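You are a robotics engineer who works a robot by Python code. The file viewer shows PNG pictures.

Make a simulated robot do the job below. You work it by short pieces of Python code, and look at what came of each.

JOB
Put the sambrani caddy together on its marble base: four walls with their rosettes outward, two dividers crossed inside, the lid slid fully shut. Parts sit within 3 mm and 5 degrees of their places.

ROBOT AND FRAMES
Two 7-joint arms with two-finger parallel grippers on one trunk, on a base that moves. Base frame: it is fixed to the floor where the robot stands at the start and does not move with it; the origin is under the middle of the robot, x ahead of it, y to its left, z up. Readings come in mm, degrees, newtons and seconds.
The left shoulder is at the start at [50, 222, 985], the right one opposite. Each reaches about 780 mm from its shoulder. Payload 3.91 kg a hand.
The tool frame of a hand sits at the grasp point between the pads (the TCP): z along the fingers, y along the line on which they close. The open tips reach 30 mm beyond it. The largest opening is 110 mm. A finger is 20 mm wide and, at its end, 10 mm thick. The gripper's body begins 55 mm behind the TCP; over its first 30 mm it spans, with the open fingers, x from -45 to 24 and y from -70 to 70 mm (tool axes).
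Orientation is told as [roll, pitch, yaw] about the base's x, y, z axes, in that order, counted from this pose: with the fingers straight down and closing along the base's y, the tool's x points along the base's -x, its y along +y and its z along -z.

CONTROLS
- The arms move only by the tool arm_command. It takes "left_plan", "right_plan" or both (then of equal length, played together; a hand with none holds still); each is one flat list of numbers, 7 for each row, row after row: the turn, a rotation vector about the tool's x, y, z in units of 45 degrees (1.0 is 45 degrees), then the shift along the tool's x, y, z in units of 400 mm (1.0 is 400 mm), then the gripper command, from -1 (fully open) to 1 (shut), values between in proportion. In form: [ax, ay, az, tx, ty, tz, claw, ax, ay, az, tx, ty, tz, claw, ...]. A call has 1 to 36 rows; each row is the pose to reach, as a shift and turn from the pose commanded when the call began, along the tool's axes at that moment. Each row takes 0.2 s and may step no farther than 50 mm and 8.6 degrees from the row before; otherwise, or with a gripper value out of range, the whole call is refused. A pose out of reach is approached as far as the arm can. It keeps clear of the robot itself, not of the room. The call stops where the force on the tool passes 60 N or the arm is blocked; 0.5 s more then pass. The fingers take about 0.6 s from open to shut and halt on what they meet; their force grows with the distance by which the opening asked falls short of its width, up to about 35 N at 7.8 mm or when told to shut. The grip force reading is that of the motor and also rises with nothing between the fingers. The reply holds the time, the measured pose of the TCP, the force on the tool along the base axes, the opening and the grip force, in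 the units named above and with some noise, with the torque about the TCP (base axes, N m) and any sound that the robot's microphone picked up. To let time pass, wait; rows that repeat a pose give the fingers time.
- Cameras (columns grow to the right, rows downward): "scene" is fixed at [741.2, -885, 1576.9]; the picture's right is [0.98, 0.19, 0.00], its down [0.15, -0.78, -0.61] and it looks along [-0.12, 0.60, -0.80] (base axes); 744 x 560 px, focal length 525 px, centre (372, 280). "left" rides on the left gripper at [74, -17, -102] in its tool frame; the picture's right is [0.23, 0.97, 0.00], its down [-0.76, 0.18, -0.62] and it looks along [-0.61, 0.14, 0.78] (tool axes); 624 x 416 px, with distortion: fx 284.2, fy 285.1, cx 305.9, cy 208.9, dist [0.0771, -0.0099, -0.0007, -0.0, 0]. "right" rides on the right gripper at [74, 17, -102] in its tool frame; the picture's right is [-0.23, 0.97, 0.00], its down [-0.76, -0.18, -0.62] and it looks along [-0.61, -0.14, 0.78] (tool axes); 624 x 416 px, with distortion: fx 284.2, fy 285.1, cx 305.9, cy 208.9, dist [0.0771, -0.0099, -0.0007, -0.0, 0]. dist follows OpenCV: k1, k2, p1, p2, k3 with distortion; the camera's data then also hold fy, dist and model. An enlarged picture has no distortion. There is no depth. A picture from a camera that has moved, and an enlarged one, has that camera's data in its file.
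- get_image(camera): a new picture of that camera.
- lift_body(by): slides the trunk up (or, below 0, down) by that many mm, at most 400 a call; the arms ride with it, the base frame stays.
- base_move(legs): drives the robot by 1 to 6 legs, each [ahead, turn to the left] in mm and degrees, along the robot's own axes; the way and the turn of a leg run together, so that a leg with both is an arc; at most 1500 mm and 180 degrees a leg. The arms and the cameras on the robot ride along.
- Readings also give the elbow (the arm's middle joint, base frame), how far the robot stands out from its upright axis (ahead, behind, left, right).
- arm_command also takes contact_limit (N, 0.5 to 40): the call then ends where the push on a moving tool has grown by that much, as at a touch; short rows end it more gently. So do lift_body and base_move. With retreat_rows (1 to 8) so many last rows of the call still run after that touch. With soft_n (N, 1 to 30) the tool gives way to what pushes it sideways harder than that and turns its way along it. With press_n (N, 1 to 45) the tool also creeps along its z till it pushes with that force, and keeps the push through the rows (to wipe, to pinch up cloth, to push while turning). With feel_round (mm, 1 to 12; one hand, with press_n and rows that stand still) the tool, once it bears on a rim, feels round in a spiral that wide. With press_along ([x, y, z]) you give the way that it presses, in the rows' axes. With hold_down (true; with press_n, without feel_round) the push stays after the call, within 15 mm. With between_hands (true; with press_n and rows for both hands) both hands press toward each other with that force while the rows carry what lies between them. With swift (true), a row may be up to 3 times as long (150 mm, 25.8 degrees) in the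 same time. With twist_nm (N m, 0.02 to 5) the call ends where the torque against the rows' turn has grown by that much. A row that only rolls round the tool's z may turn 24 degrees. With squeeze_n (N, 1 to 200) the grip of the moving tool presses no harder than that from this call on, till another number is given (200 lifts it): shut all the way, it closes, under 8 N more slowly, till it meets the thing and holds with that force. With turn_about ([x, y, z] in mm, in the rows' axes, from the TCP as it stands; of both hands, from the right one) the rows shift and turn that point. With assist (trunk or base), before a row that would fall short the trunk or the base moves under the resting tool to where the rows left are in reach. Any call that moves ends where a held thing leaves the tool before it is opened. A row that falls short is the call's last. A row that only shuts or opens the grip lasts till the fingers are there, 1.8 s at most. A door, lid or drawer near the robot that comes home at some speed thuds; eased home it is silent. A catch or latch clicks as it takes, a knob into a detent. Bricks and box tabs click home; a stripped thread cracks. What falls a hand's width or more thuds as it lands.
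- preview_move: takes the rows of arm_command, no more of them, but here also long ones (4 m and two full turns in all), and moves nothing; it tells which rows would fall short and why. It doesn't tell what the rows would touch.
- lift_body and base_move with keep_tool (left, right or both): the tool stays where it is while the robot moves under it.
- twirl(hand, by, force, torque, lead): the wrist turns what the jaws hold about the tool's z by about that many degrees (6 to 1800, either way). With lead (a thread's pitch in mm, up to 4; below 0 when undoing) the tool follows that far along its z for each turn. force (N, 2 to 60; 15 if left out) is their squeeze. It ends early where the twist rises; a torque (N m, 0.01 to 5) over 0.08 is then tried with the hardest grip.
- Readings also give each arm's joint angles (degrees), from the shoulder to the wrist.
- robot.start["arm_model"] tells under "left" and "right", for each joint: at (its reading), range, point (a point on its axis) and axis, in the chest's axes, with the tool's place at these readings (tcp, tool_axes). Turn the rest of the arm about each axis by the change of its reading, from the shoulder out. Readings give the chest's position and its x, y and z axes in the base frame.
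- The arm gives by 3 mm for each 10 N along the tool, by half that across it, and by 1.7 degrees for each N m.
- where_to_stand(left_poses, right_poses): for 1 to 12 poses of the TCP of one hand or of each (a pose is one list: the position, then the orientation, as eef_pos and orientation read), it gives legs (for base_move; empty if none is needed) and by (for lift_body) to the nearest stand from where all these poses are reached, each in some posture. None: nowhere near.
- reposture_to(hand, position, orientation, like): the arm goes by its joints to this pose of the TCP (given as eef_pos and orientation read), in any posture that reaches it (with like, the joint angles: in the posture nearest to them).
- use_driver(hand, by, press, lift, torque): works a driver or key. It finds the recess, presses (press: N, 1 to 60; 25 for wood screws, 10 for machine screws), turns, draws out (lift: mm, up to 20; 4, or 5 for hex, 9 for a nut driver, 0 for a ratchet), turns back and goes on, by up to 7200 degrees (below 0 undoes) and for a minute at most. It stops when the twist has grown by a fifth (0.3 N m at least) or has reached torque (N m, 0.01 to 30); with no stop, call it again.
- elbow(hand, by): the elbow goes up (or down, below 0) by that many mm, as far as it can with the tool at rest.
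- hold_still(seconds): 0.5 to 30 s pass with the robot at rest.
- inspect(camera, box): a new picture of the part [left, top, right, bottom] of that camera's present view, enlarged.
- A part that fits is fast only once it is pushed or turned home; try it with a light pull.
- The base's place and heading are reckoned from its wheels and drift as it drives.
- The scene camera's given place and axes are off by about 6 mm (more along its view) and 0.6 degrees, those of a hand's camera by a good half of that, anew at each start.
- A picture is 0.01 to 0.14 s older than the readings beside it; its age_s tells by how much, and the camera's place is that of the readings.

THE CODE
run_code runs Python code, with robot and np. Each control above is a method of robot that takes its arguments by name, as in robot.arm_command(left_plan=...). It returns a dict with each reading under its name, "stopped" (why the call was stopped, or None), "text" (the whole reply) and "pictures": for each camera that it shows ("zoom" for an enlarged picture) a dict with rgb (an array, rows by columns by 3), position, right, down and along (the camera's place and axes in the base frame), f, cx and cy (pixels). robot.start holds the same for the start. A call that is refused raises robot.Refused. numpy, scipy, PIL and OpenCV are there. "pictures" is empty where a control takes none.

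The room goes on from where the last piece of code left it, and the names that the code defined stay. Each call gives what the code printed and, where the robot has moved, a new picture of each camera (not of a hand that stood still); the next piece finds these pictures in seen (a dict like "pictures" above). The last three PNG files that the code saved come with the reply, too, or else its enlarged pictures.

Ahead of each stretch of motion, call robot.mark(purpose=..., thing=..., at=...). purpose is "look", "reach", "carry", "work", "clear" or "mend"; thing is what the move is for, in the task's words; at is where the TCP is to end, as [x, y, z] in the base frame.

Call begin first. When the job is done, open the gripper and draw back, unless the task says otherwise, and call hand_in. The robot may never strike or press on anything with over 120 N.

Request:
begin()

```text
The code runs in /workdir/runs/start0.
t: 0.0
left_eef_pos: [516.8, 173.9, 965.6]
left_orientation: [0.0, 0.0, 0.0]
left_ft_force: [-0.4, -0.2, 0.0]
left_moment: [0.04, -0.01, 0.01]
left_gripper_width: 110.2
left_grip_force: 0.1
left_joint angles: [98.8, 27.8, -70.1, 71.4, 89.9, -115.2, 45.0]
left_elbow: [317.8, 341.7, 1029.8]
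right_eef_pos: [343.1, -212.1, 1018.6]
right_orientation: [-0.1, 0.0, 0.0]
right_ft_force: [0.1, 0.5, -0.6]
right_moment: [0.02, -0.01, 0.01]
right_gripper_width: 109.9
right_grip_force: 0.0
right_joint angles: [115.9, 51.5, -75.8, 110.1, -60.5, 115.2, -112.5]
right_elbow: [227.7, -443.1, 1075.6]
trunk travel left (down, up): [-227.0, 256.0]
robot x, y, heading: [0.8, 3.6, 0.1]
stands out: [565.0, 293.0, 416.0, 509.0]
chest position: [-0.1, 0.2, 985.2]
chest axes: [[1.0, 0.0, 0.0], [0.0, 1.0, 0.0], [0.0, 0.0, 1.0]]
at 0 s; pictures: scene, right, left
```

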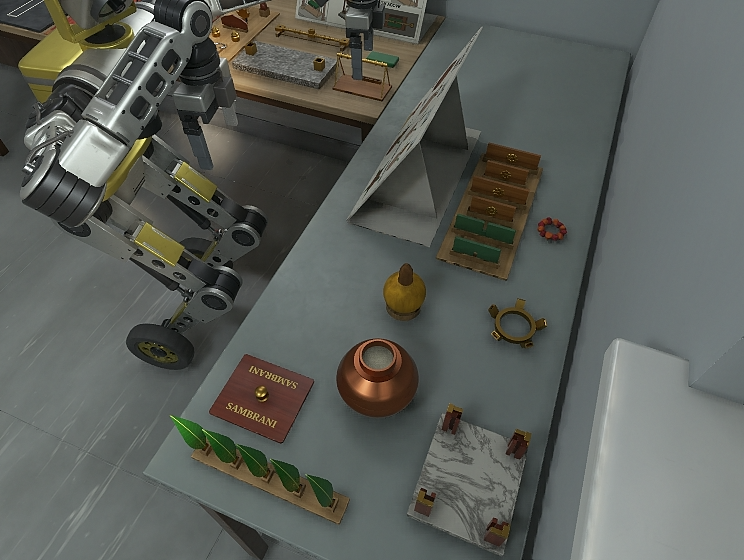

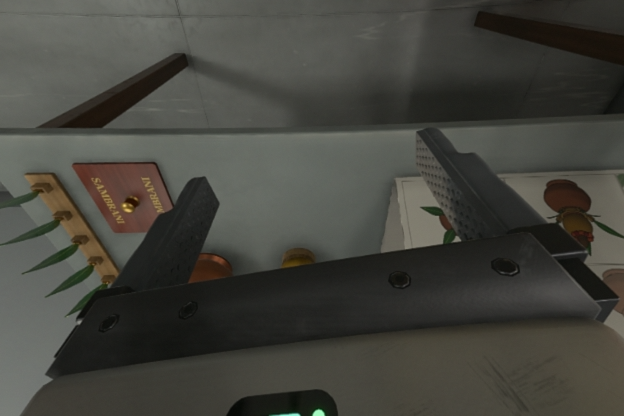

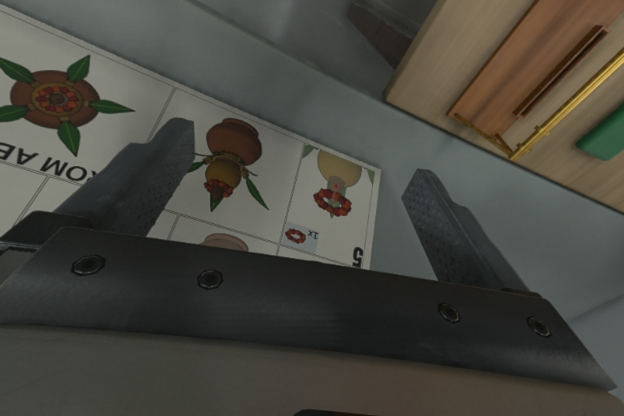

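```python
from PIL import Image
import json
print(robot.start.keys())
print({k:v for k,v in robot.start['pictures']['scene'].items() if k!='rgb'})
print(robot.start['arm_model'])
Z={}
for n,b in dict(base=[395,390,545,560],rack=[425,130,565,290],lid=[195,340,325,450]).items():
    r=robot.inspect(camera='scene',box=b)
    Z[n]=r['pictures']['zoom']
    print({k:v for k,v in Z[n].items() if k!='rgb'},Z[n]['rgb'].shape)
```

```text
dict_keys(['stopped', 'text', 't', 'left_eef_pos', 'left_orientation', 'left_ft_force', 'left_moment', 'left_gripper_width', 'left_grip_force', 'left_joint angles', 'left_elbow', 'right_eef_pos', 'right_orientation', 'right_ft_force', 'right_moment', 'right_gripper_width', 'right_grip_force', 'right_joint angles', 'right_elbow', 'trunk travel left (down, up)', 'robot x, y, heading', 'stands out', 'chest position', 'chest axes', 'pictures', 'arm_model'])
{'position': array([ 741.2, -885. , 1576.9]), 'right': array([0.9816, 0.1909, 0.    ]), 'down': array([ 0.1518, -0.7807, -0.6062]), 'along': array([-0.1157,  0.5951, -0.7953]), 'f': 524.6, 'cx': 372.0, 'cy': 280.0, 'age_s': 0.062}
{'left': {'at': [98.75, 27.77, -70.09, 71.38, 89.93, -115.17, 44.97], 'range': [[-66.0, 170.0], [-23.0, 147.0], [-147.0, 147.0], [2.0, 144.0], [-164.0, 164.0], [-115.0, 115.0], [-172.0, 172.0]], 'point': [[50.0, 157.8, 0.0], [50.0, 222.2, 0.0], [128.1, 263.8, 12.0], [317.9, 344.2, 48.1], [391.0, 299.4, 87.3], [516.5, 174.2, 170.6], [516.4, 174.2, 115.6]], 'axis': [[0.0, -1.0, 0.0], [-0.1522, 0.0, 0.9883], [-0.8746, -0.4659, -0.1347], [0.2999, -0.3014, -0.9051], [-0.6404, 0.6397, -0.4252], [-0.7067, -0.7075, 0.0001], [0.0001, 0.0, 1.0]], 'slides': [False, False, False, False, False, False, False], 'tcp': [516.4, 174.2, -19.4], 'tool_axes': [[-1.0, 0.0, 0.0001], [0.0, 1.0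, 0.0], [-0.0001, 0.0, -1.0]]}, 'right': {'at': [115.93, 51.46, -75.78, 110.12, -60.48, 115.16, -112.53], 'range': [[-66.0, 170.0], [-23.0, 147.0], [-147.0, 147.0], [2.0, 144.0], [-164.0, 164.0], [-115.0, 115.0], [-172.0, 172.0]], 'point': [[50.0, -157.8, 0.0], [50.0, -222.2, 0.0], [100.0, -292.1, 24.3], [228.2, -442.9, 92.1], [274.7, -376.4, 140.2], [342.6, -212.7, 223.5], [342.5, -212.7, 168.5]], 'axis': [[0.0, -1.0, 0.0], [0.4373, 0.0, -0.8993], [0.5603, -0.7822, 0.2725], [-0.5967, -0.153, 0.7878], [0.3467, 0.8362, 0.425], [-0.9238, 0.3829, 0.0002], [-0.0003, -0.0001, -1.0]], 'slides': [False, False, False, False, False, False, False], 'tcp': [342.5, -212.7, 33.5], 'tool_axes': [[-1.0, -0.0002, 0.0003], [-0.0002, 1.0, -0.0001], [-0.0003, -0.0001, -1.0]]}}
{'position': array([ 741.2, -885. , 1576.9]), 'right': array([0.9816, 0.1909, 0.    ]), 'down': array([ 0.1518, -0.7807, -0.6062]), 'along': array([-0.1157,  0.5951, -0.7953]), 'f': 1728.1, 'cx': 49.2, 'cy': -362.4, 'age_s': 0.062} (560, 744, 3)
{'position': array([ 741.2, -885. , 1576.9]), 'right': array([0.9816, 0.1909, 0.    ]), 'down': array([ 0.1518, -0.7807, -0.6062]), 'along': array([-0.1157,  0.5951, -0.7953]), 'f': 1836.1, 'cx': -58.5, 'cy': 525.0, 'age_s': 0.062} (560, 744, 3)
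{'position': array([ 741.2, -885. , 1576.9]), 'right': array([0.9816, 0.1909, 0.    ]), 'down': array([ 0.1518, -0.7807, -0.6062]), 'along': array([-0.1157,  0.5951, -0.7953]), 'f': 2670.7, 'cx': 942.2, 'cy': -305.5, 'age_s': 0.062} (560, 744, 3)
at 0 s; pictures: 002_zoom.png, 003_zoom.png, 004_zoom.png
```

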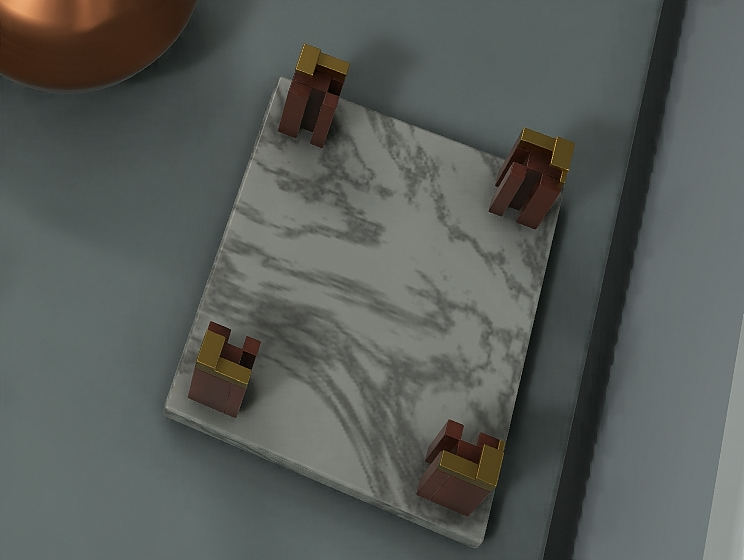

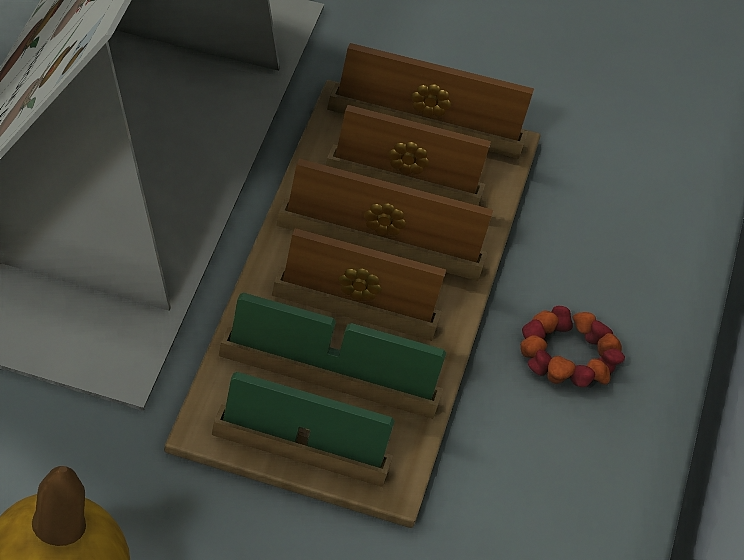

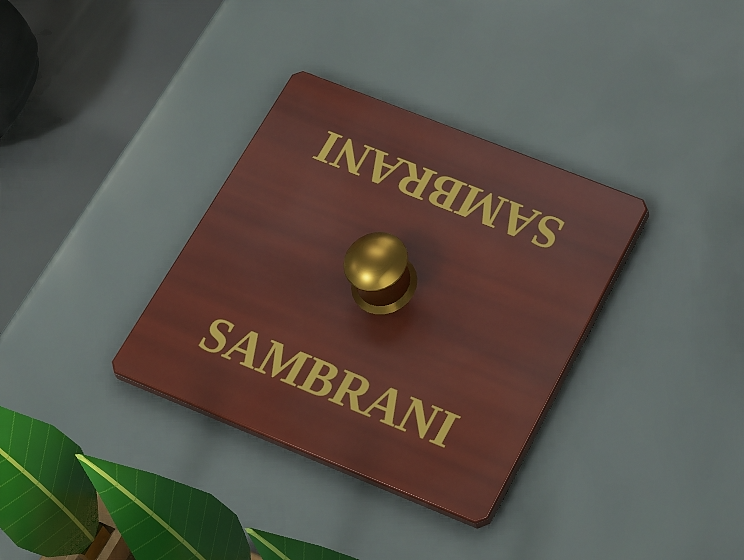

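```python
def zoom(cam,b,name=None):
    r=robot.inspect(camera=cam,box=b)
    p=r['pictures']['zoom']
    if name: Z[name]=p
    return p
zoom('scene',[435,395,545,465],'pfar')
zoom('scene',[405,480,525,555],'pnear')
zoom('scene',[210,0,450,120],'t2')
```

```text
at 0 s; pictures: 005_zoom.png, 006_zoom.png, 007_zoom.png
```

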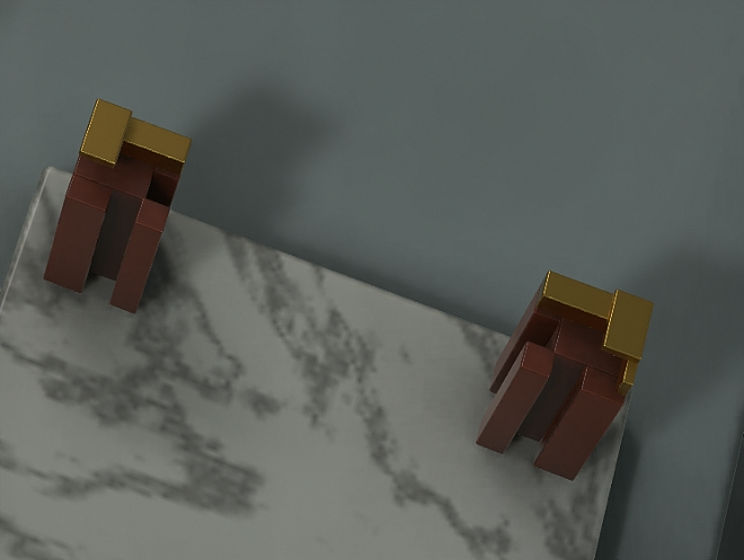

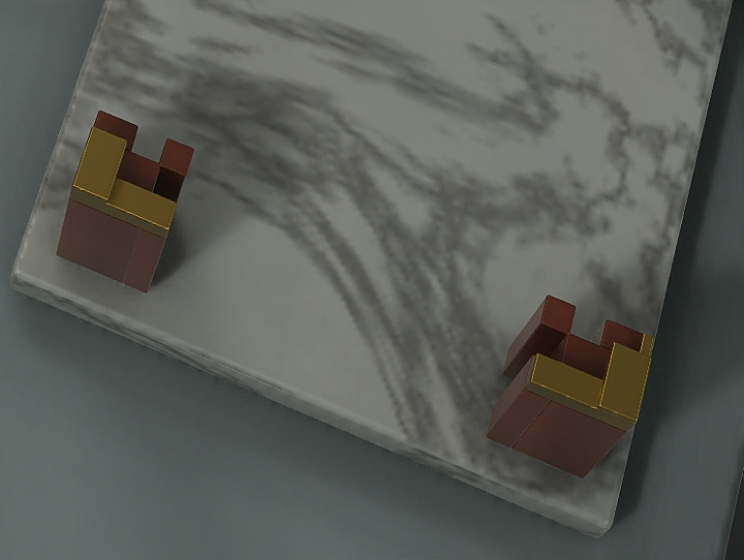

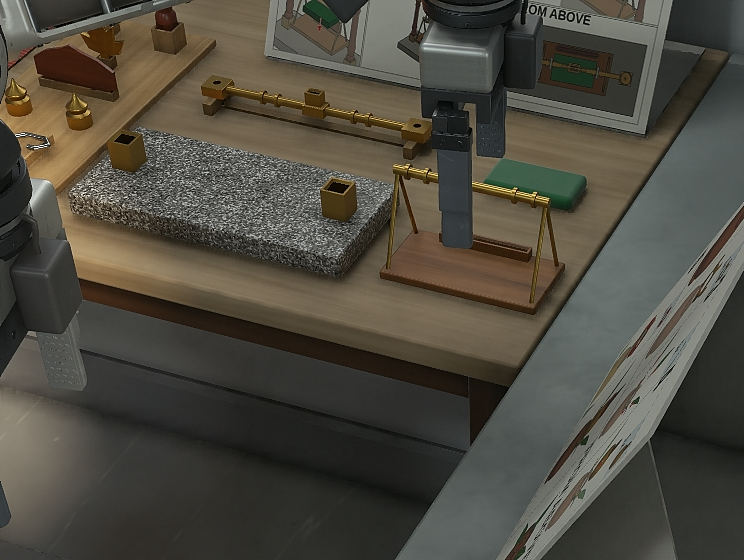

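```python
import cv2
from scipy.spatial.transform import Rotation as Rot
from scipy.optimize import least_squares
def axes(p):
    R=np.array([p['right'],p['down'],p['along']],float).T
    u,s,vt=np.linalg.svd(R); return u@vt
def ray(p,u,v):
    if 'dist' in p and p['dist'] is not None:
        K=np.array([[p['f'],0,p['cx']],[0,p.get('fy',p['f']),p['cy']],[0,0,1]])
        x,y=cv2.undistortPoints(np.array([[[u,v]]],float),K,np.array(p['dist'],float))[0,0]
    else:
        x=(u-p['cx'])/p['f']; y=(v-p['cy'])/p.get('fy',p['f'])
    d=axes(p)@np.array([x,y,1.]); return np.array(p['position'],float),d/np.linalg.norm(d)
def onz(p,u,v,z):
    o,d=ray(p,u,v); return o+d*(z-o[2])/d[2]
def proj(p,X):
    X=np.atleast_2d(np.array(X,float)); c=(X-np.array(p['position']))@axes(p)
    K=np.array([[p['f'],0,p['cx']],[0,p.get('fy',p['f']),p['cy']],[0,0,1]])
    d=np.array(p['dist'],float) if p.get('dist') is not None else np.zeros(5)
    return cv2.projectPoints(c,np.zeros(3),np.zeros(3),K,d)[0][:,0,:]
def tri(obs):
    A=np.zeros((3,3));b=np.zeros(3);rs=[ray(*o) for o in obs]
    for o,d in rs:
        M=np.eye(3)-np.outer(d,d);A+=M;b+=M@o
    X=np.linalg.solve(A,b)
    return X,[round(float(np.linalg.norm(np.cross(X-o,d))),1) for o,d in rs]
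np.set_printoptions(precision=1,suppress=True)
S=robot.start['pictures']
print({k:v for k,v in S['right'].items() if k!='rgb'})
p=zoom('right',[50,140,200,250],'rlid'); print({k:v for k,v in p.items() if k!='rgb'})
```

```text
{'position': array([ 269.3, -194.5, 1121. ]), 'right': array([ 0.2,  1. , -0. ]), 'down': array([ 0.8, -0.2,  0.6]), 'along': array([ 0.6, -0.1, -0.8]), 'f': 284.2, 'cx': 305.9, 'cy': 208.9, 'fy': 285.1, 'dist': array([ 0.1, -0. , -0. , -0. ,  0. ]), 'model': 'radial', 'age_s': 0.038}
{'position': array([ 269.3, -194.5, 1121. ]), 'right': array([ 0.2,  1. , -0. ]), 'down': array([ 0.8, -0.2,  0.6]), 'along': array([ 0.6, -0.1, -0.8]), 'f': 1087.3, 'cx': 977.3, 'cy': 258.7, 'age_s': 0.038}
at 0 s; pictures: 008_zoom.png
```

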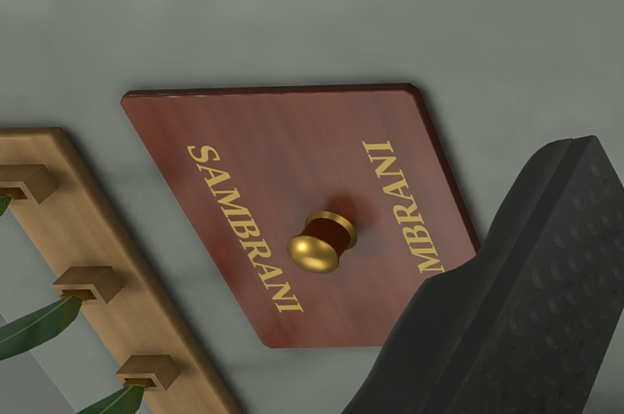

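```python
for a,b in [((111,371),(119,97)),((485,526),(266,349)),((296,69),(411,90)),((376,261),(313,255)),((313,158),(363,143)),((446,448),(303,311))]:
    print(tri([(Z['lid'],*a),(Z['rlid'],*b)]))
```

```text
(array([ 405.5, -584.7,  737.4]), [3.2, 3.2])
(array([ 541.6, -611.7,  738.5]), [2.3, 2.3])
(array([ 428.1, -465.7,  740.1]), [2.9, 2.9])
(array([ 484.4, -538.2,  756.6]), [2.5, 2.5])
(array([ 445.9, -498.3,  740.5]), [3.0, 3.0])
(array([ 523.7, -585.8,  734.5]), [6.0, 6.0])
at 0 s; pictures: none, as the robot has not moved
```

```python
T=732
print('lid');
for uv in [(111,371),(485,526),(296,69),(650,203)]: print(onz(Z['lid'],*uv,738))
print('base')
for uv in [(165,408),(482,540),(281,77),(566,180)]: print(onz(Z['base'],*uv,T+14))
print('rack')
for uv in [(166,447),(414,521),(330,82),(541,133)]: print(onz(Z['rack'],*uv,T+8))
print('tops')
for a,b in [((349,44),(533,89)),((347,106),(490,142)),((298,160),(492,209)),((293,229),(446,269)),((239,294),(446,349)),((232,374),(392,418))]:
    A=onz(Z['rack'],*a,T+55);B=onz(Z['rack'],*b,T+55);print(A,B,np.linalg.norm(A-B),np.degrees(np.arctan2(*(B-A)[1::-1])))
print('other')
for n,uv,z in [('pot',(378,356),850),('coconut',(405,268),850),('card0',(348,220),T),('card1',(430,246),T),('card2',(481,131),T),('ring',(517,324),T),('table',(143,474),T),('table',(370,133),T),('tablefar',(521,559),T),('tablefar',(631,52),T)]: print(n,onz(S['scene'],*uv,z))
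zoom('scene',[445,205,525,275],'div')
zoom('scene',[460,135,550,225],'walls')
zoom('scene',[330,10,500,260],'card')
```

```text
lid
[ 402.8 -586.2  738. ]
[ 539.6 -612.8  738. ]
[ 424.9 -466.3  738. ]
[ 562.3 -493.   738. ]
base
[ 755.  -682.4  746. ]
[ 897.7 -709.2  746. ]
[ 788.9 -515.5  746. ]
[ 931.3 -541.8  746. ]
rack
[ 738.9 -176.4  740. ]
[ 885.1 -204.2  740. ]
[812.6 177.3 740. ]
[957.9 150.7 740. ]
tops
[818.6 159.9 787. ] [940.7 136.  787. ] 124.34741331040081 -11.052584056005491
[821.1  95.4 787. ] [913.5  77.4 787. ] 94.10888820838618 -10.99043306894271
[793.5  36.6 787. ] [915.5  14.3 787. ] 124.00104665059027 -10.37861334790857
[795.3 -27.3 787. ] [888.8 -44.4 787. ] 95.13367070302111 -10.392020006437711
[767.8 -89.4 787. ] [ 890.6 -111.   787. ] 124.67987051485224 -9.974497676900672
[ 769.9 -154.4  787. ] [ 862.1 -170.5  787. ] 93.53927006881435 -9.924356588972035
other
pot [ 673.3 -486.5  850. ]
coconut [ 687.8 -303.7  850. ]
card0 [534.1 -98.7 732. ]
card1 [ 722.2 -139.8  732. ]
card2 [802.4 276.3 732. ]
ring [ 909.3 -303.5  732. ]
table [ 336.7 -700.2  732. ]
table [522.4 213.4 732. ]
tablefar [ 925.5 -708.   732. ]
tablefar [1222.5  749.1  732. ]
at 0 s; pictures: 009_zoom.png, 010_zoom.png, 011_zoom.png
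```

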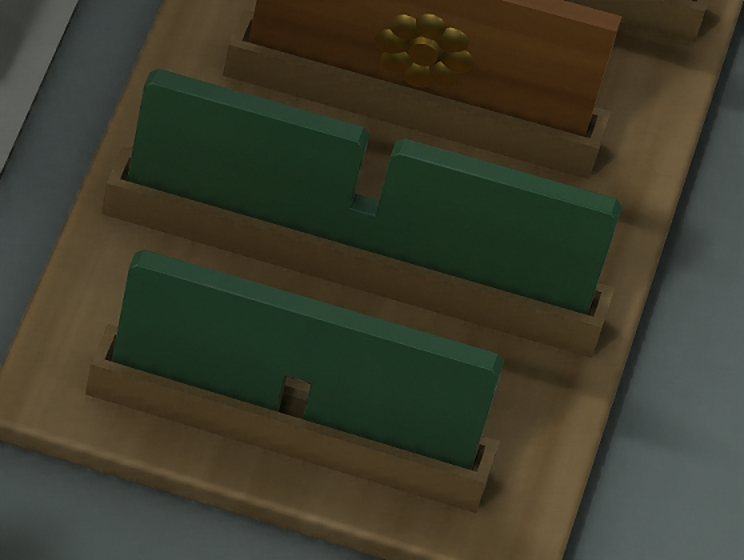

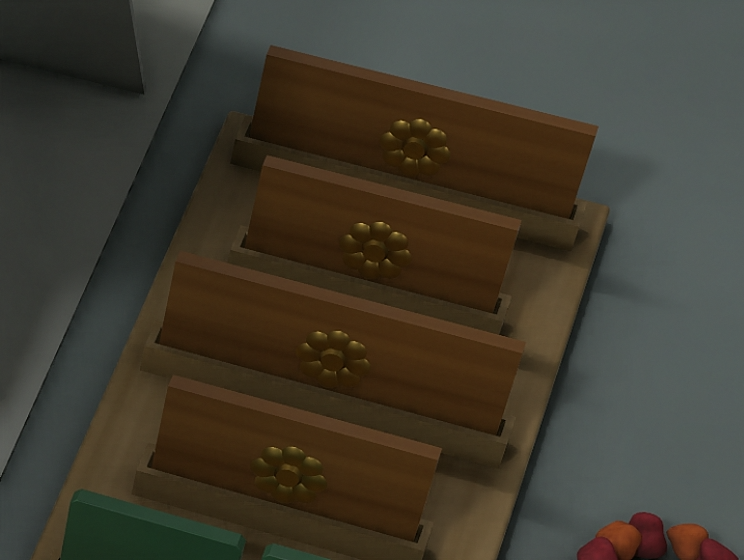

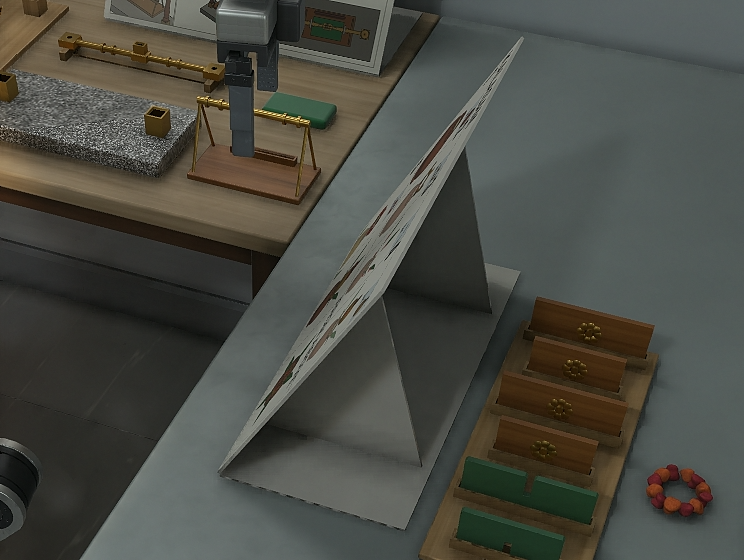

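```python
zoom('scene',[0,0,330,380],'robot')
th=np.radians(-10.7); U=np.array([np.cos(th),np.sin(th),0]); V=np.array([-np.sin(th),np.cos(th),0]); ZZ=np.array([0,0,1.])
def uv(X): X=np.array(X,float); return np.array([X@U,X@V,X[2]])
def xy(u,v,z): return u*U+v*V+z*ZZ
def onplane(p,u,v,n,c):
    o,d=ray(p,u,v); return o+d*(c-o@n)/(d@n)
for n,px in [('c0',(218,474)),('c1',(404,528)),('c2',(520,272))]: print(n,uv(onz(Z['card'],*px,T)))
print(uv(onplane(Z['card'],383,293,V,2)),uv(onplane(Z['card'],523,38,V,422)))
for n,px in [('e0',(143,474)),('e1',(370,133)),('e2',(631,52)),('e3',(521,559)),('e4',(330,559))]: print(n,uv(onz(S['scene'],*px,T)))
def ws(**k):
    try:
        r=robot.where_to_stand(**k); print(r['text'])
    except Exception as e: print('ERR',e)
for yaw in (79,-101):
    ws(right_poses=[list(xy(995,-441,800))+[0,0,yaw]])
    ws(left_poses=[list(xy(995,-441,800))+[0,0,yaw]])
ws(right_poses=[list(xy(835,312,800))+[0,0,-11]])
ws(left_poses=[list(xy(835,312,800))+[0,0,-11]])
ws(left_poses=[list(xy(835,0,800))+[0,0,-11],list(xy(944,-441,800))+[0,0,-11]])
ws(right_poses=[list(xy(835,0,800))+[0,0,-11],list(xy(944,-441,800))+[0,0,-11]])
```

```text
c0 [541.4  -3.8 732. ]
c1 [733.9  -3.1 732. ]
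c2 [737.7 418.8 732. ]
[691.4   2.  989.7] [695.4 422.  995.1]
e0 [ 460.9 -625.5  732. ]
e1 [473.7 306.7 732. ]
e2 [1062.1  963.1  732. ]
e3 [1040.9 -523.9  732. ]
e4 [ 785.2 -625.7  732. ]
legs: [[0.0, -68.2], [403.9, 0.0], [0.0, 128.2]]
by: 0.0
legs: [[0.0, -66.8], [1142.4, 0.0], [0.0, 66.8]]
by: 0.0
legs: [[0.0, -68.2], [403.9, 0.0], [0.0, 128.2]]
by: 0.0
legs: [[0.0, -66.8], [1142.4, 0.0], [0.0, 66.8]]
by: 0.0
legs: [[0.0, 18.4], [237.2, 0.0], [0.0, 41.6]]
by: 0.0
legs: [[0.0, -14.0], [309.2, 0.0], [0.0, -1.0]]
by: 0.0
legs: [[0.0, -45.0], [318.2, 0.0], [0.0, -45.0]]
by: 0.0
legs: [[0.0, -45.0], [318.2, 0.0], [0.0, 105.0]]
by: 0.0
at 0 s; pictures: scene, 012_zoom.png
```

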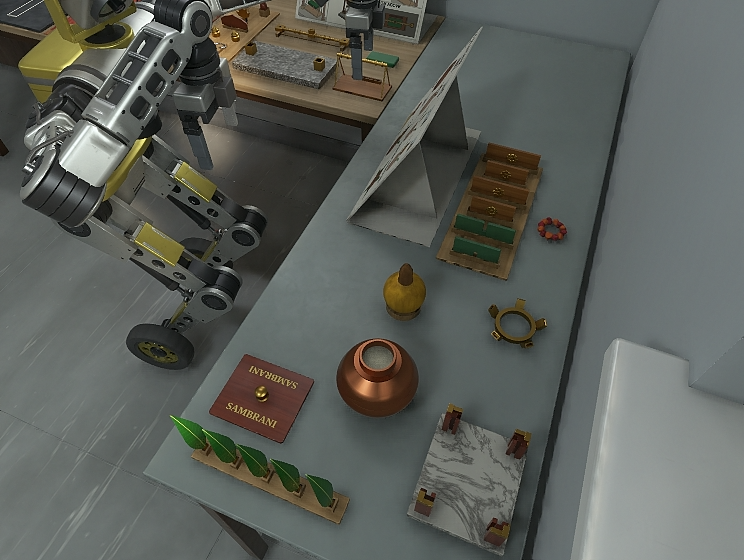

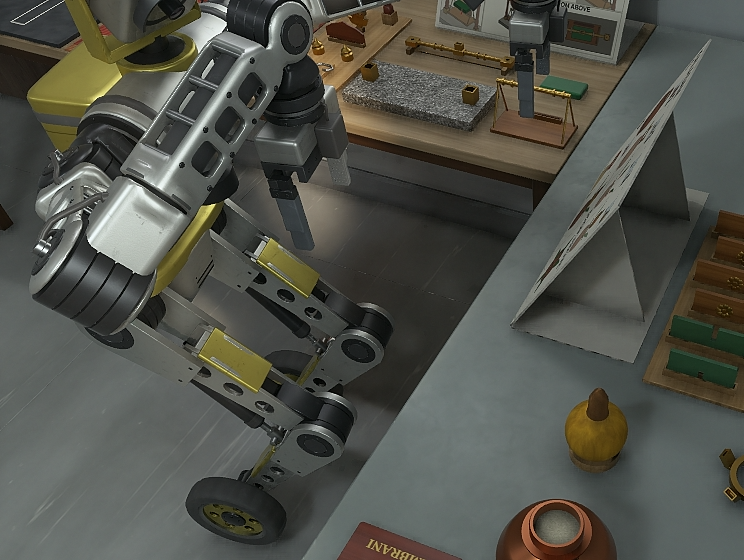

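```python
from PIL import ImageDraw
def crop(p,box,s,name,gam=0.7,grid=None,pts=None,segs=None):
    im=np.array(p['rgb'],float)/255
    im=(im**gam*255).astype(np.uint8)
    I=Image.fromarray(im).crop(box).resize((int((box[2]-box[0])*s),int((box[3]-box[1])*s)),Image.BICUBIC)
    d=ImageDraw.Draw(I)
    f=lambda q:((q[0]-box[0]+.5)*s,(q[1]-box[1]+.5)*s)
    if grid:
        for x in range(-(-box[0]//grid)*grid,box[2],grid):
            X=f((x,0))[0]; d.line([(X,0),(X,8)],fill=(255,255,0)); d.text((X+2,8),str(x),fill=(255,255,0))
            for y in range(-(-box[1]//grid)*grid,box[3],grid):
                Y=f((0,y))[1]; d.line([(X-1,Y),(X+1,Y)],fill=(0,255,255)); d.line([(X,Y-1),(X,Y+1)],fill=(0,255,255))
        for y in range(-(-box[1]//grid)*grid,box[3],grid):
            Y=f((0,y))[1]; d.line([(0,Y),(8,Y)],fill=(255,255,0)); d.text((10,Y-4),str(y),fill=(255,255,0))
    if pts is not None:
        for q in pts:
            X,Y=f(q); d.ellipse([X-2,Y-2,X+2,Y+2],outline=(255,0,255))
    if segs is not None:
        for a,b in segs: d.line([f(a),f(b)],fill=(0,255,0))
    I.save(name); return I
a=crop(Z['pfar'],(30,85,210,325),4,'a.png',0.6,20); b=crop(Z['pfar'],(465,255,665,495),4,'b.png',0.6,20)
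I=Image.new('RGB',(a.width+b.width,a.height));I.paste(a,(0,0));I.paste(b,(a.width,0));I.save('a.png')
a=crop(Z['pnear'],(40,95,210,305),4,'b.png',0.6,20); b=crop(Z['pnear'],(475,280,665,490),4,'b.png',0.6,20)
I=Image.new('RGB',(a.width+b.width,a.height));I.paste(a,(0,0));I.paste(b,(a.width,0));I.save('b.png')
p=zoom('scene',[320,250,480,430],'pot'); crop(p,(0,0,744,560),1.5,'c.png',0.7,50)
```

```text
at 0 s; pictures: a.png, b.png, c.png
```

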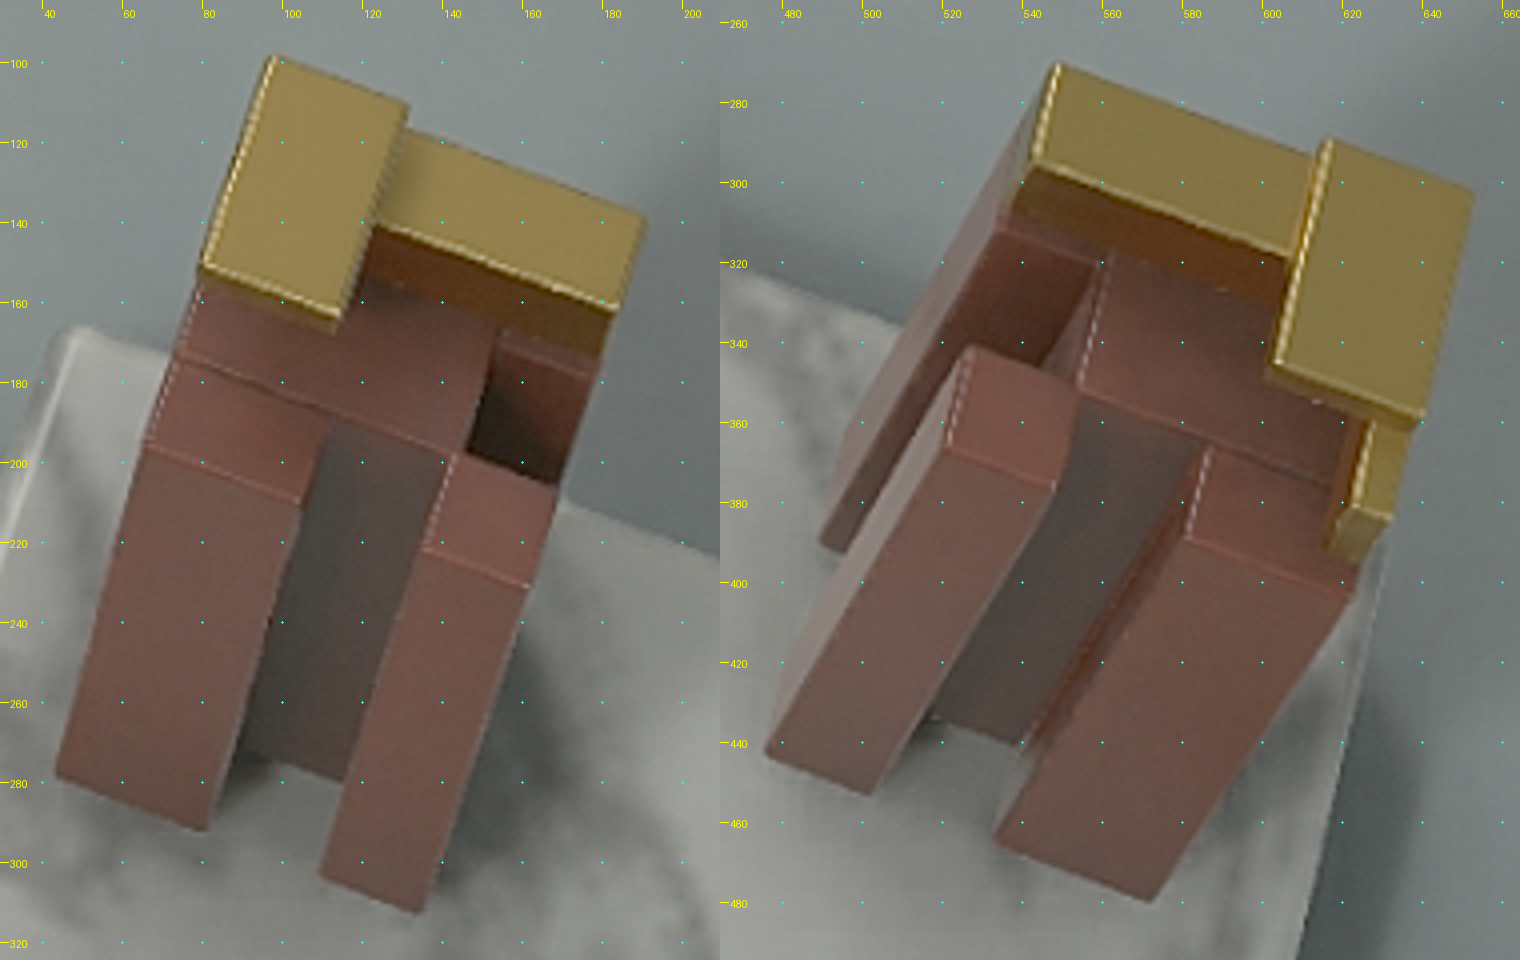

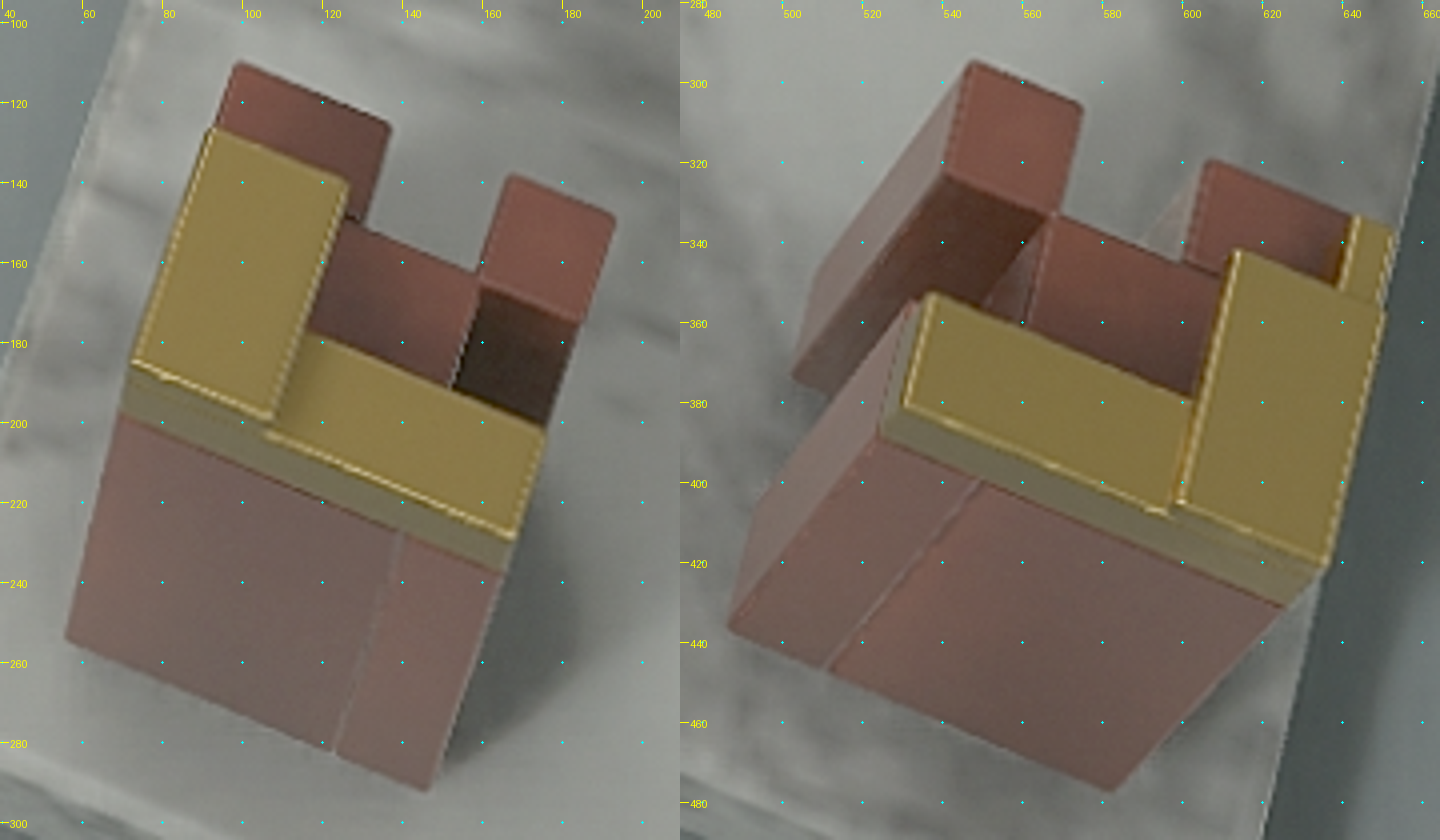

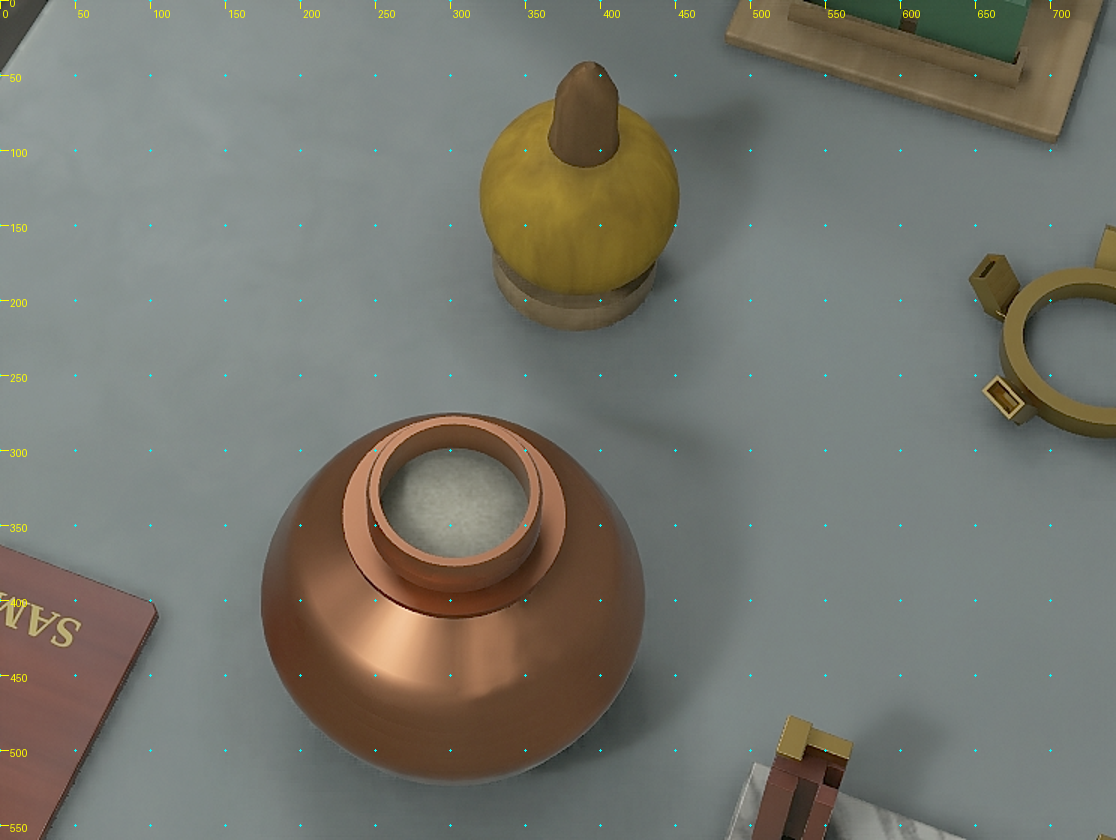

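```python
names=['a0','a1','a2','a3','b0','b1','b2','b3','H','G','C','ac','bc','bg','as']
P0=dict(a0=41,a1=47,a2=54,a3=63,b0=56,b1=62,b2=69,b3=78,H=45,G=52,C=54,ac=55,bc=62,bg=70);P0['as']=60
L1="a3 b0 0 55 776;a2 b0 0 205 832;a1 b0 0 319 875;a0 b0 0 423 914;a3 b0 H 144 443;a2 b0 H 301 501;a1 b0 H 422 546;a0 b0 H 531 587;a1 b1 H 452 452;a0 b1 H 560 489;a0 b2 H 596 377;a3 b3 C 271 53;ac b3 C 409 104;a3 bc C 199 264;ac bc C 340 316;a0 b3 G 647 216;a0 bg G 619 309"
L2="a0 b0 0 764 755;a1 b0 0 871 796;a2 b0 0 993 842;a3 b0 0 1153 903;a0 b0 H 944 445;a1 b0 H 1056 487;a2 b0 H 1186 534;a3 b0 H 1355 597;a0 b1 H 969 344;a0 b2 0 818 544;a0 b2 H 997 222;a0 b3 G 1057 61;a0 bg G 1032 162;ac b3 C 1323 138;a3 b3 C 1474 192;ac bc C 1273 362;a3 bc C 1425 416;as b0 G 1350 505;a3 b0 G 1392 518"
L3="a3 b3 0 64 638;a0 b3 0 430 793;a1 b3 0 333 752;a3 b0 H 236 61;a2 b0 H 393 124;a1 b0 H 509 172;a0 b0 H 617 216;a0 b1 H 583 323;a1 b1 H 478 280;a3 b3 C 131 361;ac b3 C 272 419;a3 bc C 209 126;ac bc C 350 182;a0 b3 G 514 540;a0 bg G 547 428;a0 b3 H 502 575"
L4="a0 b3 0 726 629;a3 b3 0 1114 794;a0 b0 H 971 59;a1 b0 H 1085 105;a0 b1 H 943 172;a2 b0 H 1208 157;a0 b3 G 903 404;a0 bg G 930 291;ac bc C 1234 249;ac b3 C 1178 501;a3 b3 C 1329 564;a3 b0 G 1397 231;as b0 G 1354 214;a0 b1 0 791 376"
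OBS=[]
for L,su,sv,pic,x0,y0,X0 in [(L1,-1,1,'pfar',30,85,0),(L2,1,1,'pfar',465,255,720),(L3,-1,-1,'pnear',40,95,0),(L4,1,-1,'pnear',475,280,680)]:
    for e in L.split(';'):
        a,b,h,X,Y=e.split(); OBS.append((pic,su,sv,a,b,h,x0+(float(X)-X0)/4-.5,y0+float(Y)/4-.5))
def Rz(d): return Rot.from_euler('z',d,degrees=True).as_matrix()
def res(x,zb=746):
    P=dict(zip(names,x[3:]));P['0']=0;out=[]
    for pic,su,sv,a,b,h,px,py in OBS:
        X=Rz(x[2])@np.array([su*P[a],sv*P[b],P[h]])+[x[0],x[1],zb]
        out+=list(proj(Z[pic],X)[0]-[px,py])
    return np.array(out)
s=least_squares(res,[843,-612,-10.7]+[P0[n] for n in names])
PM=dict(zip(names,s.x[3:]));CS=s.x[:3]
print(s.x[:3],uv([*s.x[:2],0]),{k:round(v,1) for k,v in PM.items()},np.std(s.fun))
# pot
for z in (780,790,800):
    A=onz(Z['pot'],174,400,z);B=onz(Z['pot'],430,400,z);print(z,uv((A+B)/2),np.linalg.norm(A-B)/2)
for z in (840,850,860):
    A=onz(Z['pot'],246,327,z);B=onz(Z['pot'],360,327,z);print(z,uv((A+B)/2),np.linalg.norm(A-B)/2)
print('coco',uv(onz(Z['pot'],383,178,T)),[uv(onz(Z['pot'],393,43,z)) for z in (850,870)])
print('leaves',[uv(onz(S['scene'],*q,T+5)) for q in [(191,456),(340,523),(349,498)]],[uv(onz(S['scene'],171,416,z)) for z in (800,830)])
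```

```text
[ 842.7 -612.4  -11.2] [ 941.7 -445.3    0. ] {'a0': np.float64(41.6), 'a1': np.float64(47.9), 'a2': np.float64(55.1), 'a3': np.float64(64.6), 'b0': np.float64(57.3), 'b1': np.float64(63.1), 'b2': np.float64(70.7), 'b3': np.float64(77.6), 'H': np.float64(50.9), 'G': np.float64(58.6), 'C': np.float64(61.3), 'ac': np.float64(56.2), 'bc': np.float64(63.9), 'bg': np.float64(71.5), 'as': np.float64(62.2)} 1.4282297970609212
780 [ 753.1 -356.6  780. ] 68.7382276694268
790 [ 754.9 -361.4  790. ] 67.87565736362399
800 [ 756.6 -366.1  800. ] 67.01308705782115
840 [ 749.1 -346.4  840. ] 29.175373870413182
850 [ 751.1 -351.7  850. ] 28.779453475917116
860 [ 753.  -356.9  860. ] 28.3835330814211
coco [ 736.2 -172.9  732. ] [array([ 731.9, -160.6,  850. ]), array([ 736.3, -176.3,  870. ])]
leaves [array([ 517.5, -574.1,  737. ]), array([ 779.8, -577.1,  737. ]), array([ 778.2, -539.5,  737. ])] [array([ 481.6, -544.4,  800. ]), array([ 497.5, -551.6,  830. ])]
at 0 s; pictures: none, as the robot has not moved
```

```python
AM=robot.start['arm_model']
def fk(q,hand='right'):
    m=AM[hand];R=np.eye(3);t=np.zeros(3);pts=[]
    for i in range(7):
        p=np.array(m['point'][i]);a=np.array(m['axis'][i]);a=a/np.linalg.norm(a)
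        pts.append(R@p+t)
        Ri=Rot.from_rotvec(a*np.radians(q[i]-m['at'][i])).as_matrix()
        t=t+R@(p-Ri@p);R=R@Ri
    return R@np.array(m['tcp'])+t,R@np.array(m['tool_axes']).T,np.array(pts)
R0=np.diag([-1.,1,-1])
def Rori(o): return Rot.from_euler('xyz',o,degrees=True).as_matrix()@R0
def oriR(R): return Rot.from_matrix(R@R0).as_euler('xyz',degrees=True)
for e in (2,10,20,30,40,50,60):
    q=list(AM['right']['at']);q[3]=e;_,_,p=fk(q);print(e,np.linalg.norm(p[5]-p[1]))
def sym(p,a,b):
    f=lambda X:np.r_[proj(p,[X[0],-X[1],X[2]])[0]-a,proj(p,X)[0]-b]
    s=least_squares(f,[100,100,500]);return s.x,s.fun
for a,b in [((198,356),(270,240)),((217,330),(256,260)),((258,392),(320,273)),((272,365),(308,293))]: print(sym(Z['robot'],a,b))
for y in (-130,-150,-170,-190): print(y,'knee',onplane(Z['robot'],316,443,np.array([0,1,0]),y),'wheel',onplane(Z['robot'],230,520,np.array([0,1,0]),y),'hip',onplane(Z['robot'],112,325,np.array([0,1,0]),y))
r=robot.preview_move(right_plan=[0,0,0,0.2,-0.8,0.2,-1]);print(r)
print('t2',[uv(onz(Z['t2'],*q,T)) for q in [(80,262),(520,370),(728,50),(645,133),(265,57)]])
for u in (1000,1020,1040,1060,1080):
    r=robot.where_to_stand(right_poses=[list(xy(u,-150,800))+[0,0,79]])
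    L=r['legs']
    if L:
        h=np.radians(L[0][1]);print(u,L,r['by'],uv([L[1][0]*np.cos(h),L[1][0]*np.sin(h),0]),L[0][1]+L[2][1])
    else: print(u,r['text'])
```

```text
2 586.1733080213398
10 586.8298202629284
20 583.6320427461073
30 575.993676261392
40 563.9729021571844
50 547.6612880185122
60 527.1830986168582
(array([ -1.3, 150.1, 601.7]), array([-0.2, -0.1,  0.2,  0.1]))
(array([  1.2,  88.2, 603.5]), array([-1.6, -1. ,  1.8,  1.1]))
(array([ 82.5, 152.3, 529. ]), array([-0.9, -0.5,  1.1,  0.6]))
(array([ 82.8,  91.5, 532.1]), array([-1.2, -0.6,  1.3,  0.7]))
-130 knee [ 138.8 -130.   357.2] wheel [-181.4 -130.   -50.4] hip [-159.2 -130.   624.2]
-150 knee [ 154.7 -150.   389.5] wheel [-157.  -150.    -7.3] hip [-135.4 -150.   649.4]
-170 knee [ 170.7 -170.   421.8] wheel [-132.5 -170.    35.8] hip [-111.5 -170.   674.7]
-190 knee [ 186.7 -190.   454.1] wheel [-108.1 -190.    78.9] hip [ -87.7 -190.   699.9]
{'stopped': None, 'text': 'right hand would fall short: row 1 (row 1: joint 1, 6 at its end (1 is at the shoulder); short by 152.0 mm and 0.0 degrees; another posture of the arm reaches the last pose; with assist the robot looks for a place from which the rows are in reach)', 'right hand would fall short': 'row 1 (row 1: joint 1, 6 at its end (1 is at the shoulder); short by 152.0 mm and 0.0 degrees; another posture of the arm reaches the last pose; with assist the robot looks for a place from which the rows are in reach)', 'pictures': {}}
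t2 [array([ 39.5, 369.8, 732. ]), array([471.2, 367.7, 732. ]), array([473.8, 967.2, 732. ]), array([446.1, 774.7, 732. ]), array([ 24.8, 772.4, 732. ])]
1000 [[0.0, -45.0], [318.2, 0.0], [0.0, 105.0]] 0.0 [ 262.9 -179.3    0. ] 60.0
1020 [[0.0, -45.0], [318.2, 0.0], [0.0, 105.0]] 0.0 [ 262.9 -179.3    0. ] 60.0
1040 [[0.0, -45.0], [318.2, 0.0], [0.0, 105.0]] 0.0 [ 262.9 -179.3    0. ] 60.0
1060 legs: None
by: None
1080 legs: None
by: None
at 0 s; pictures: scene
```

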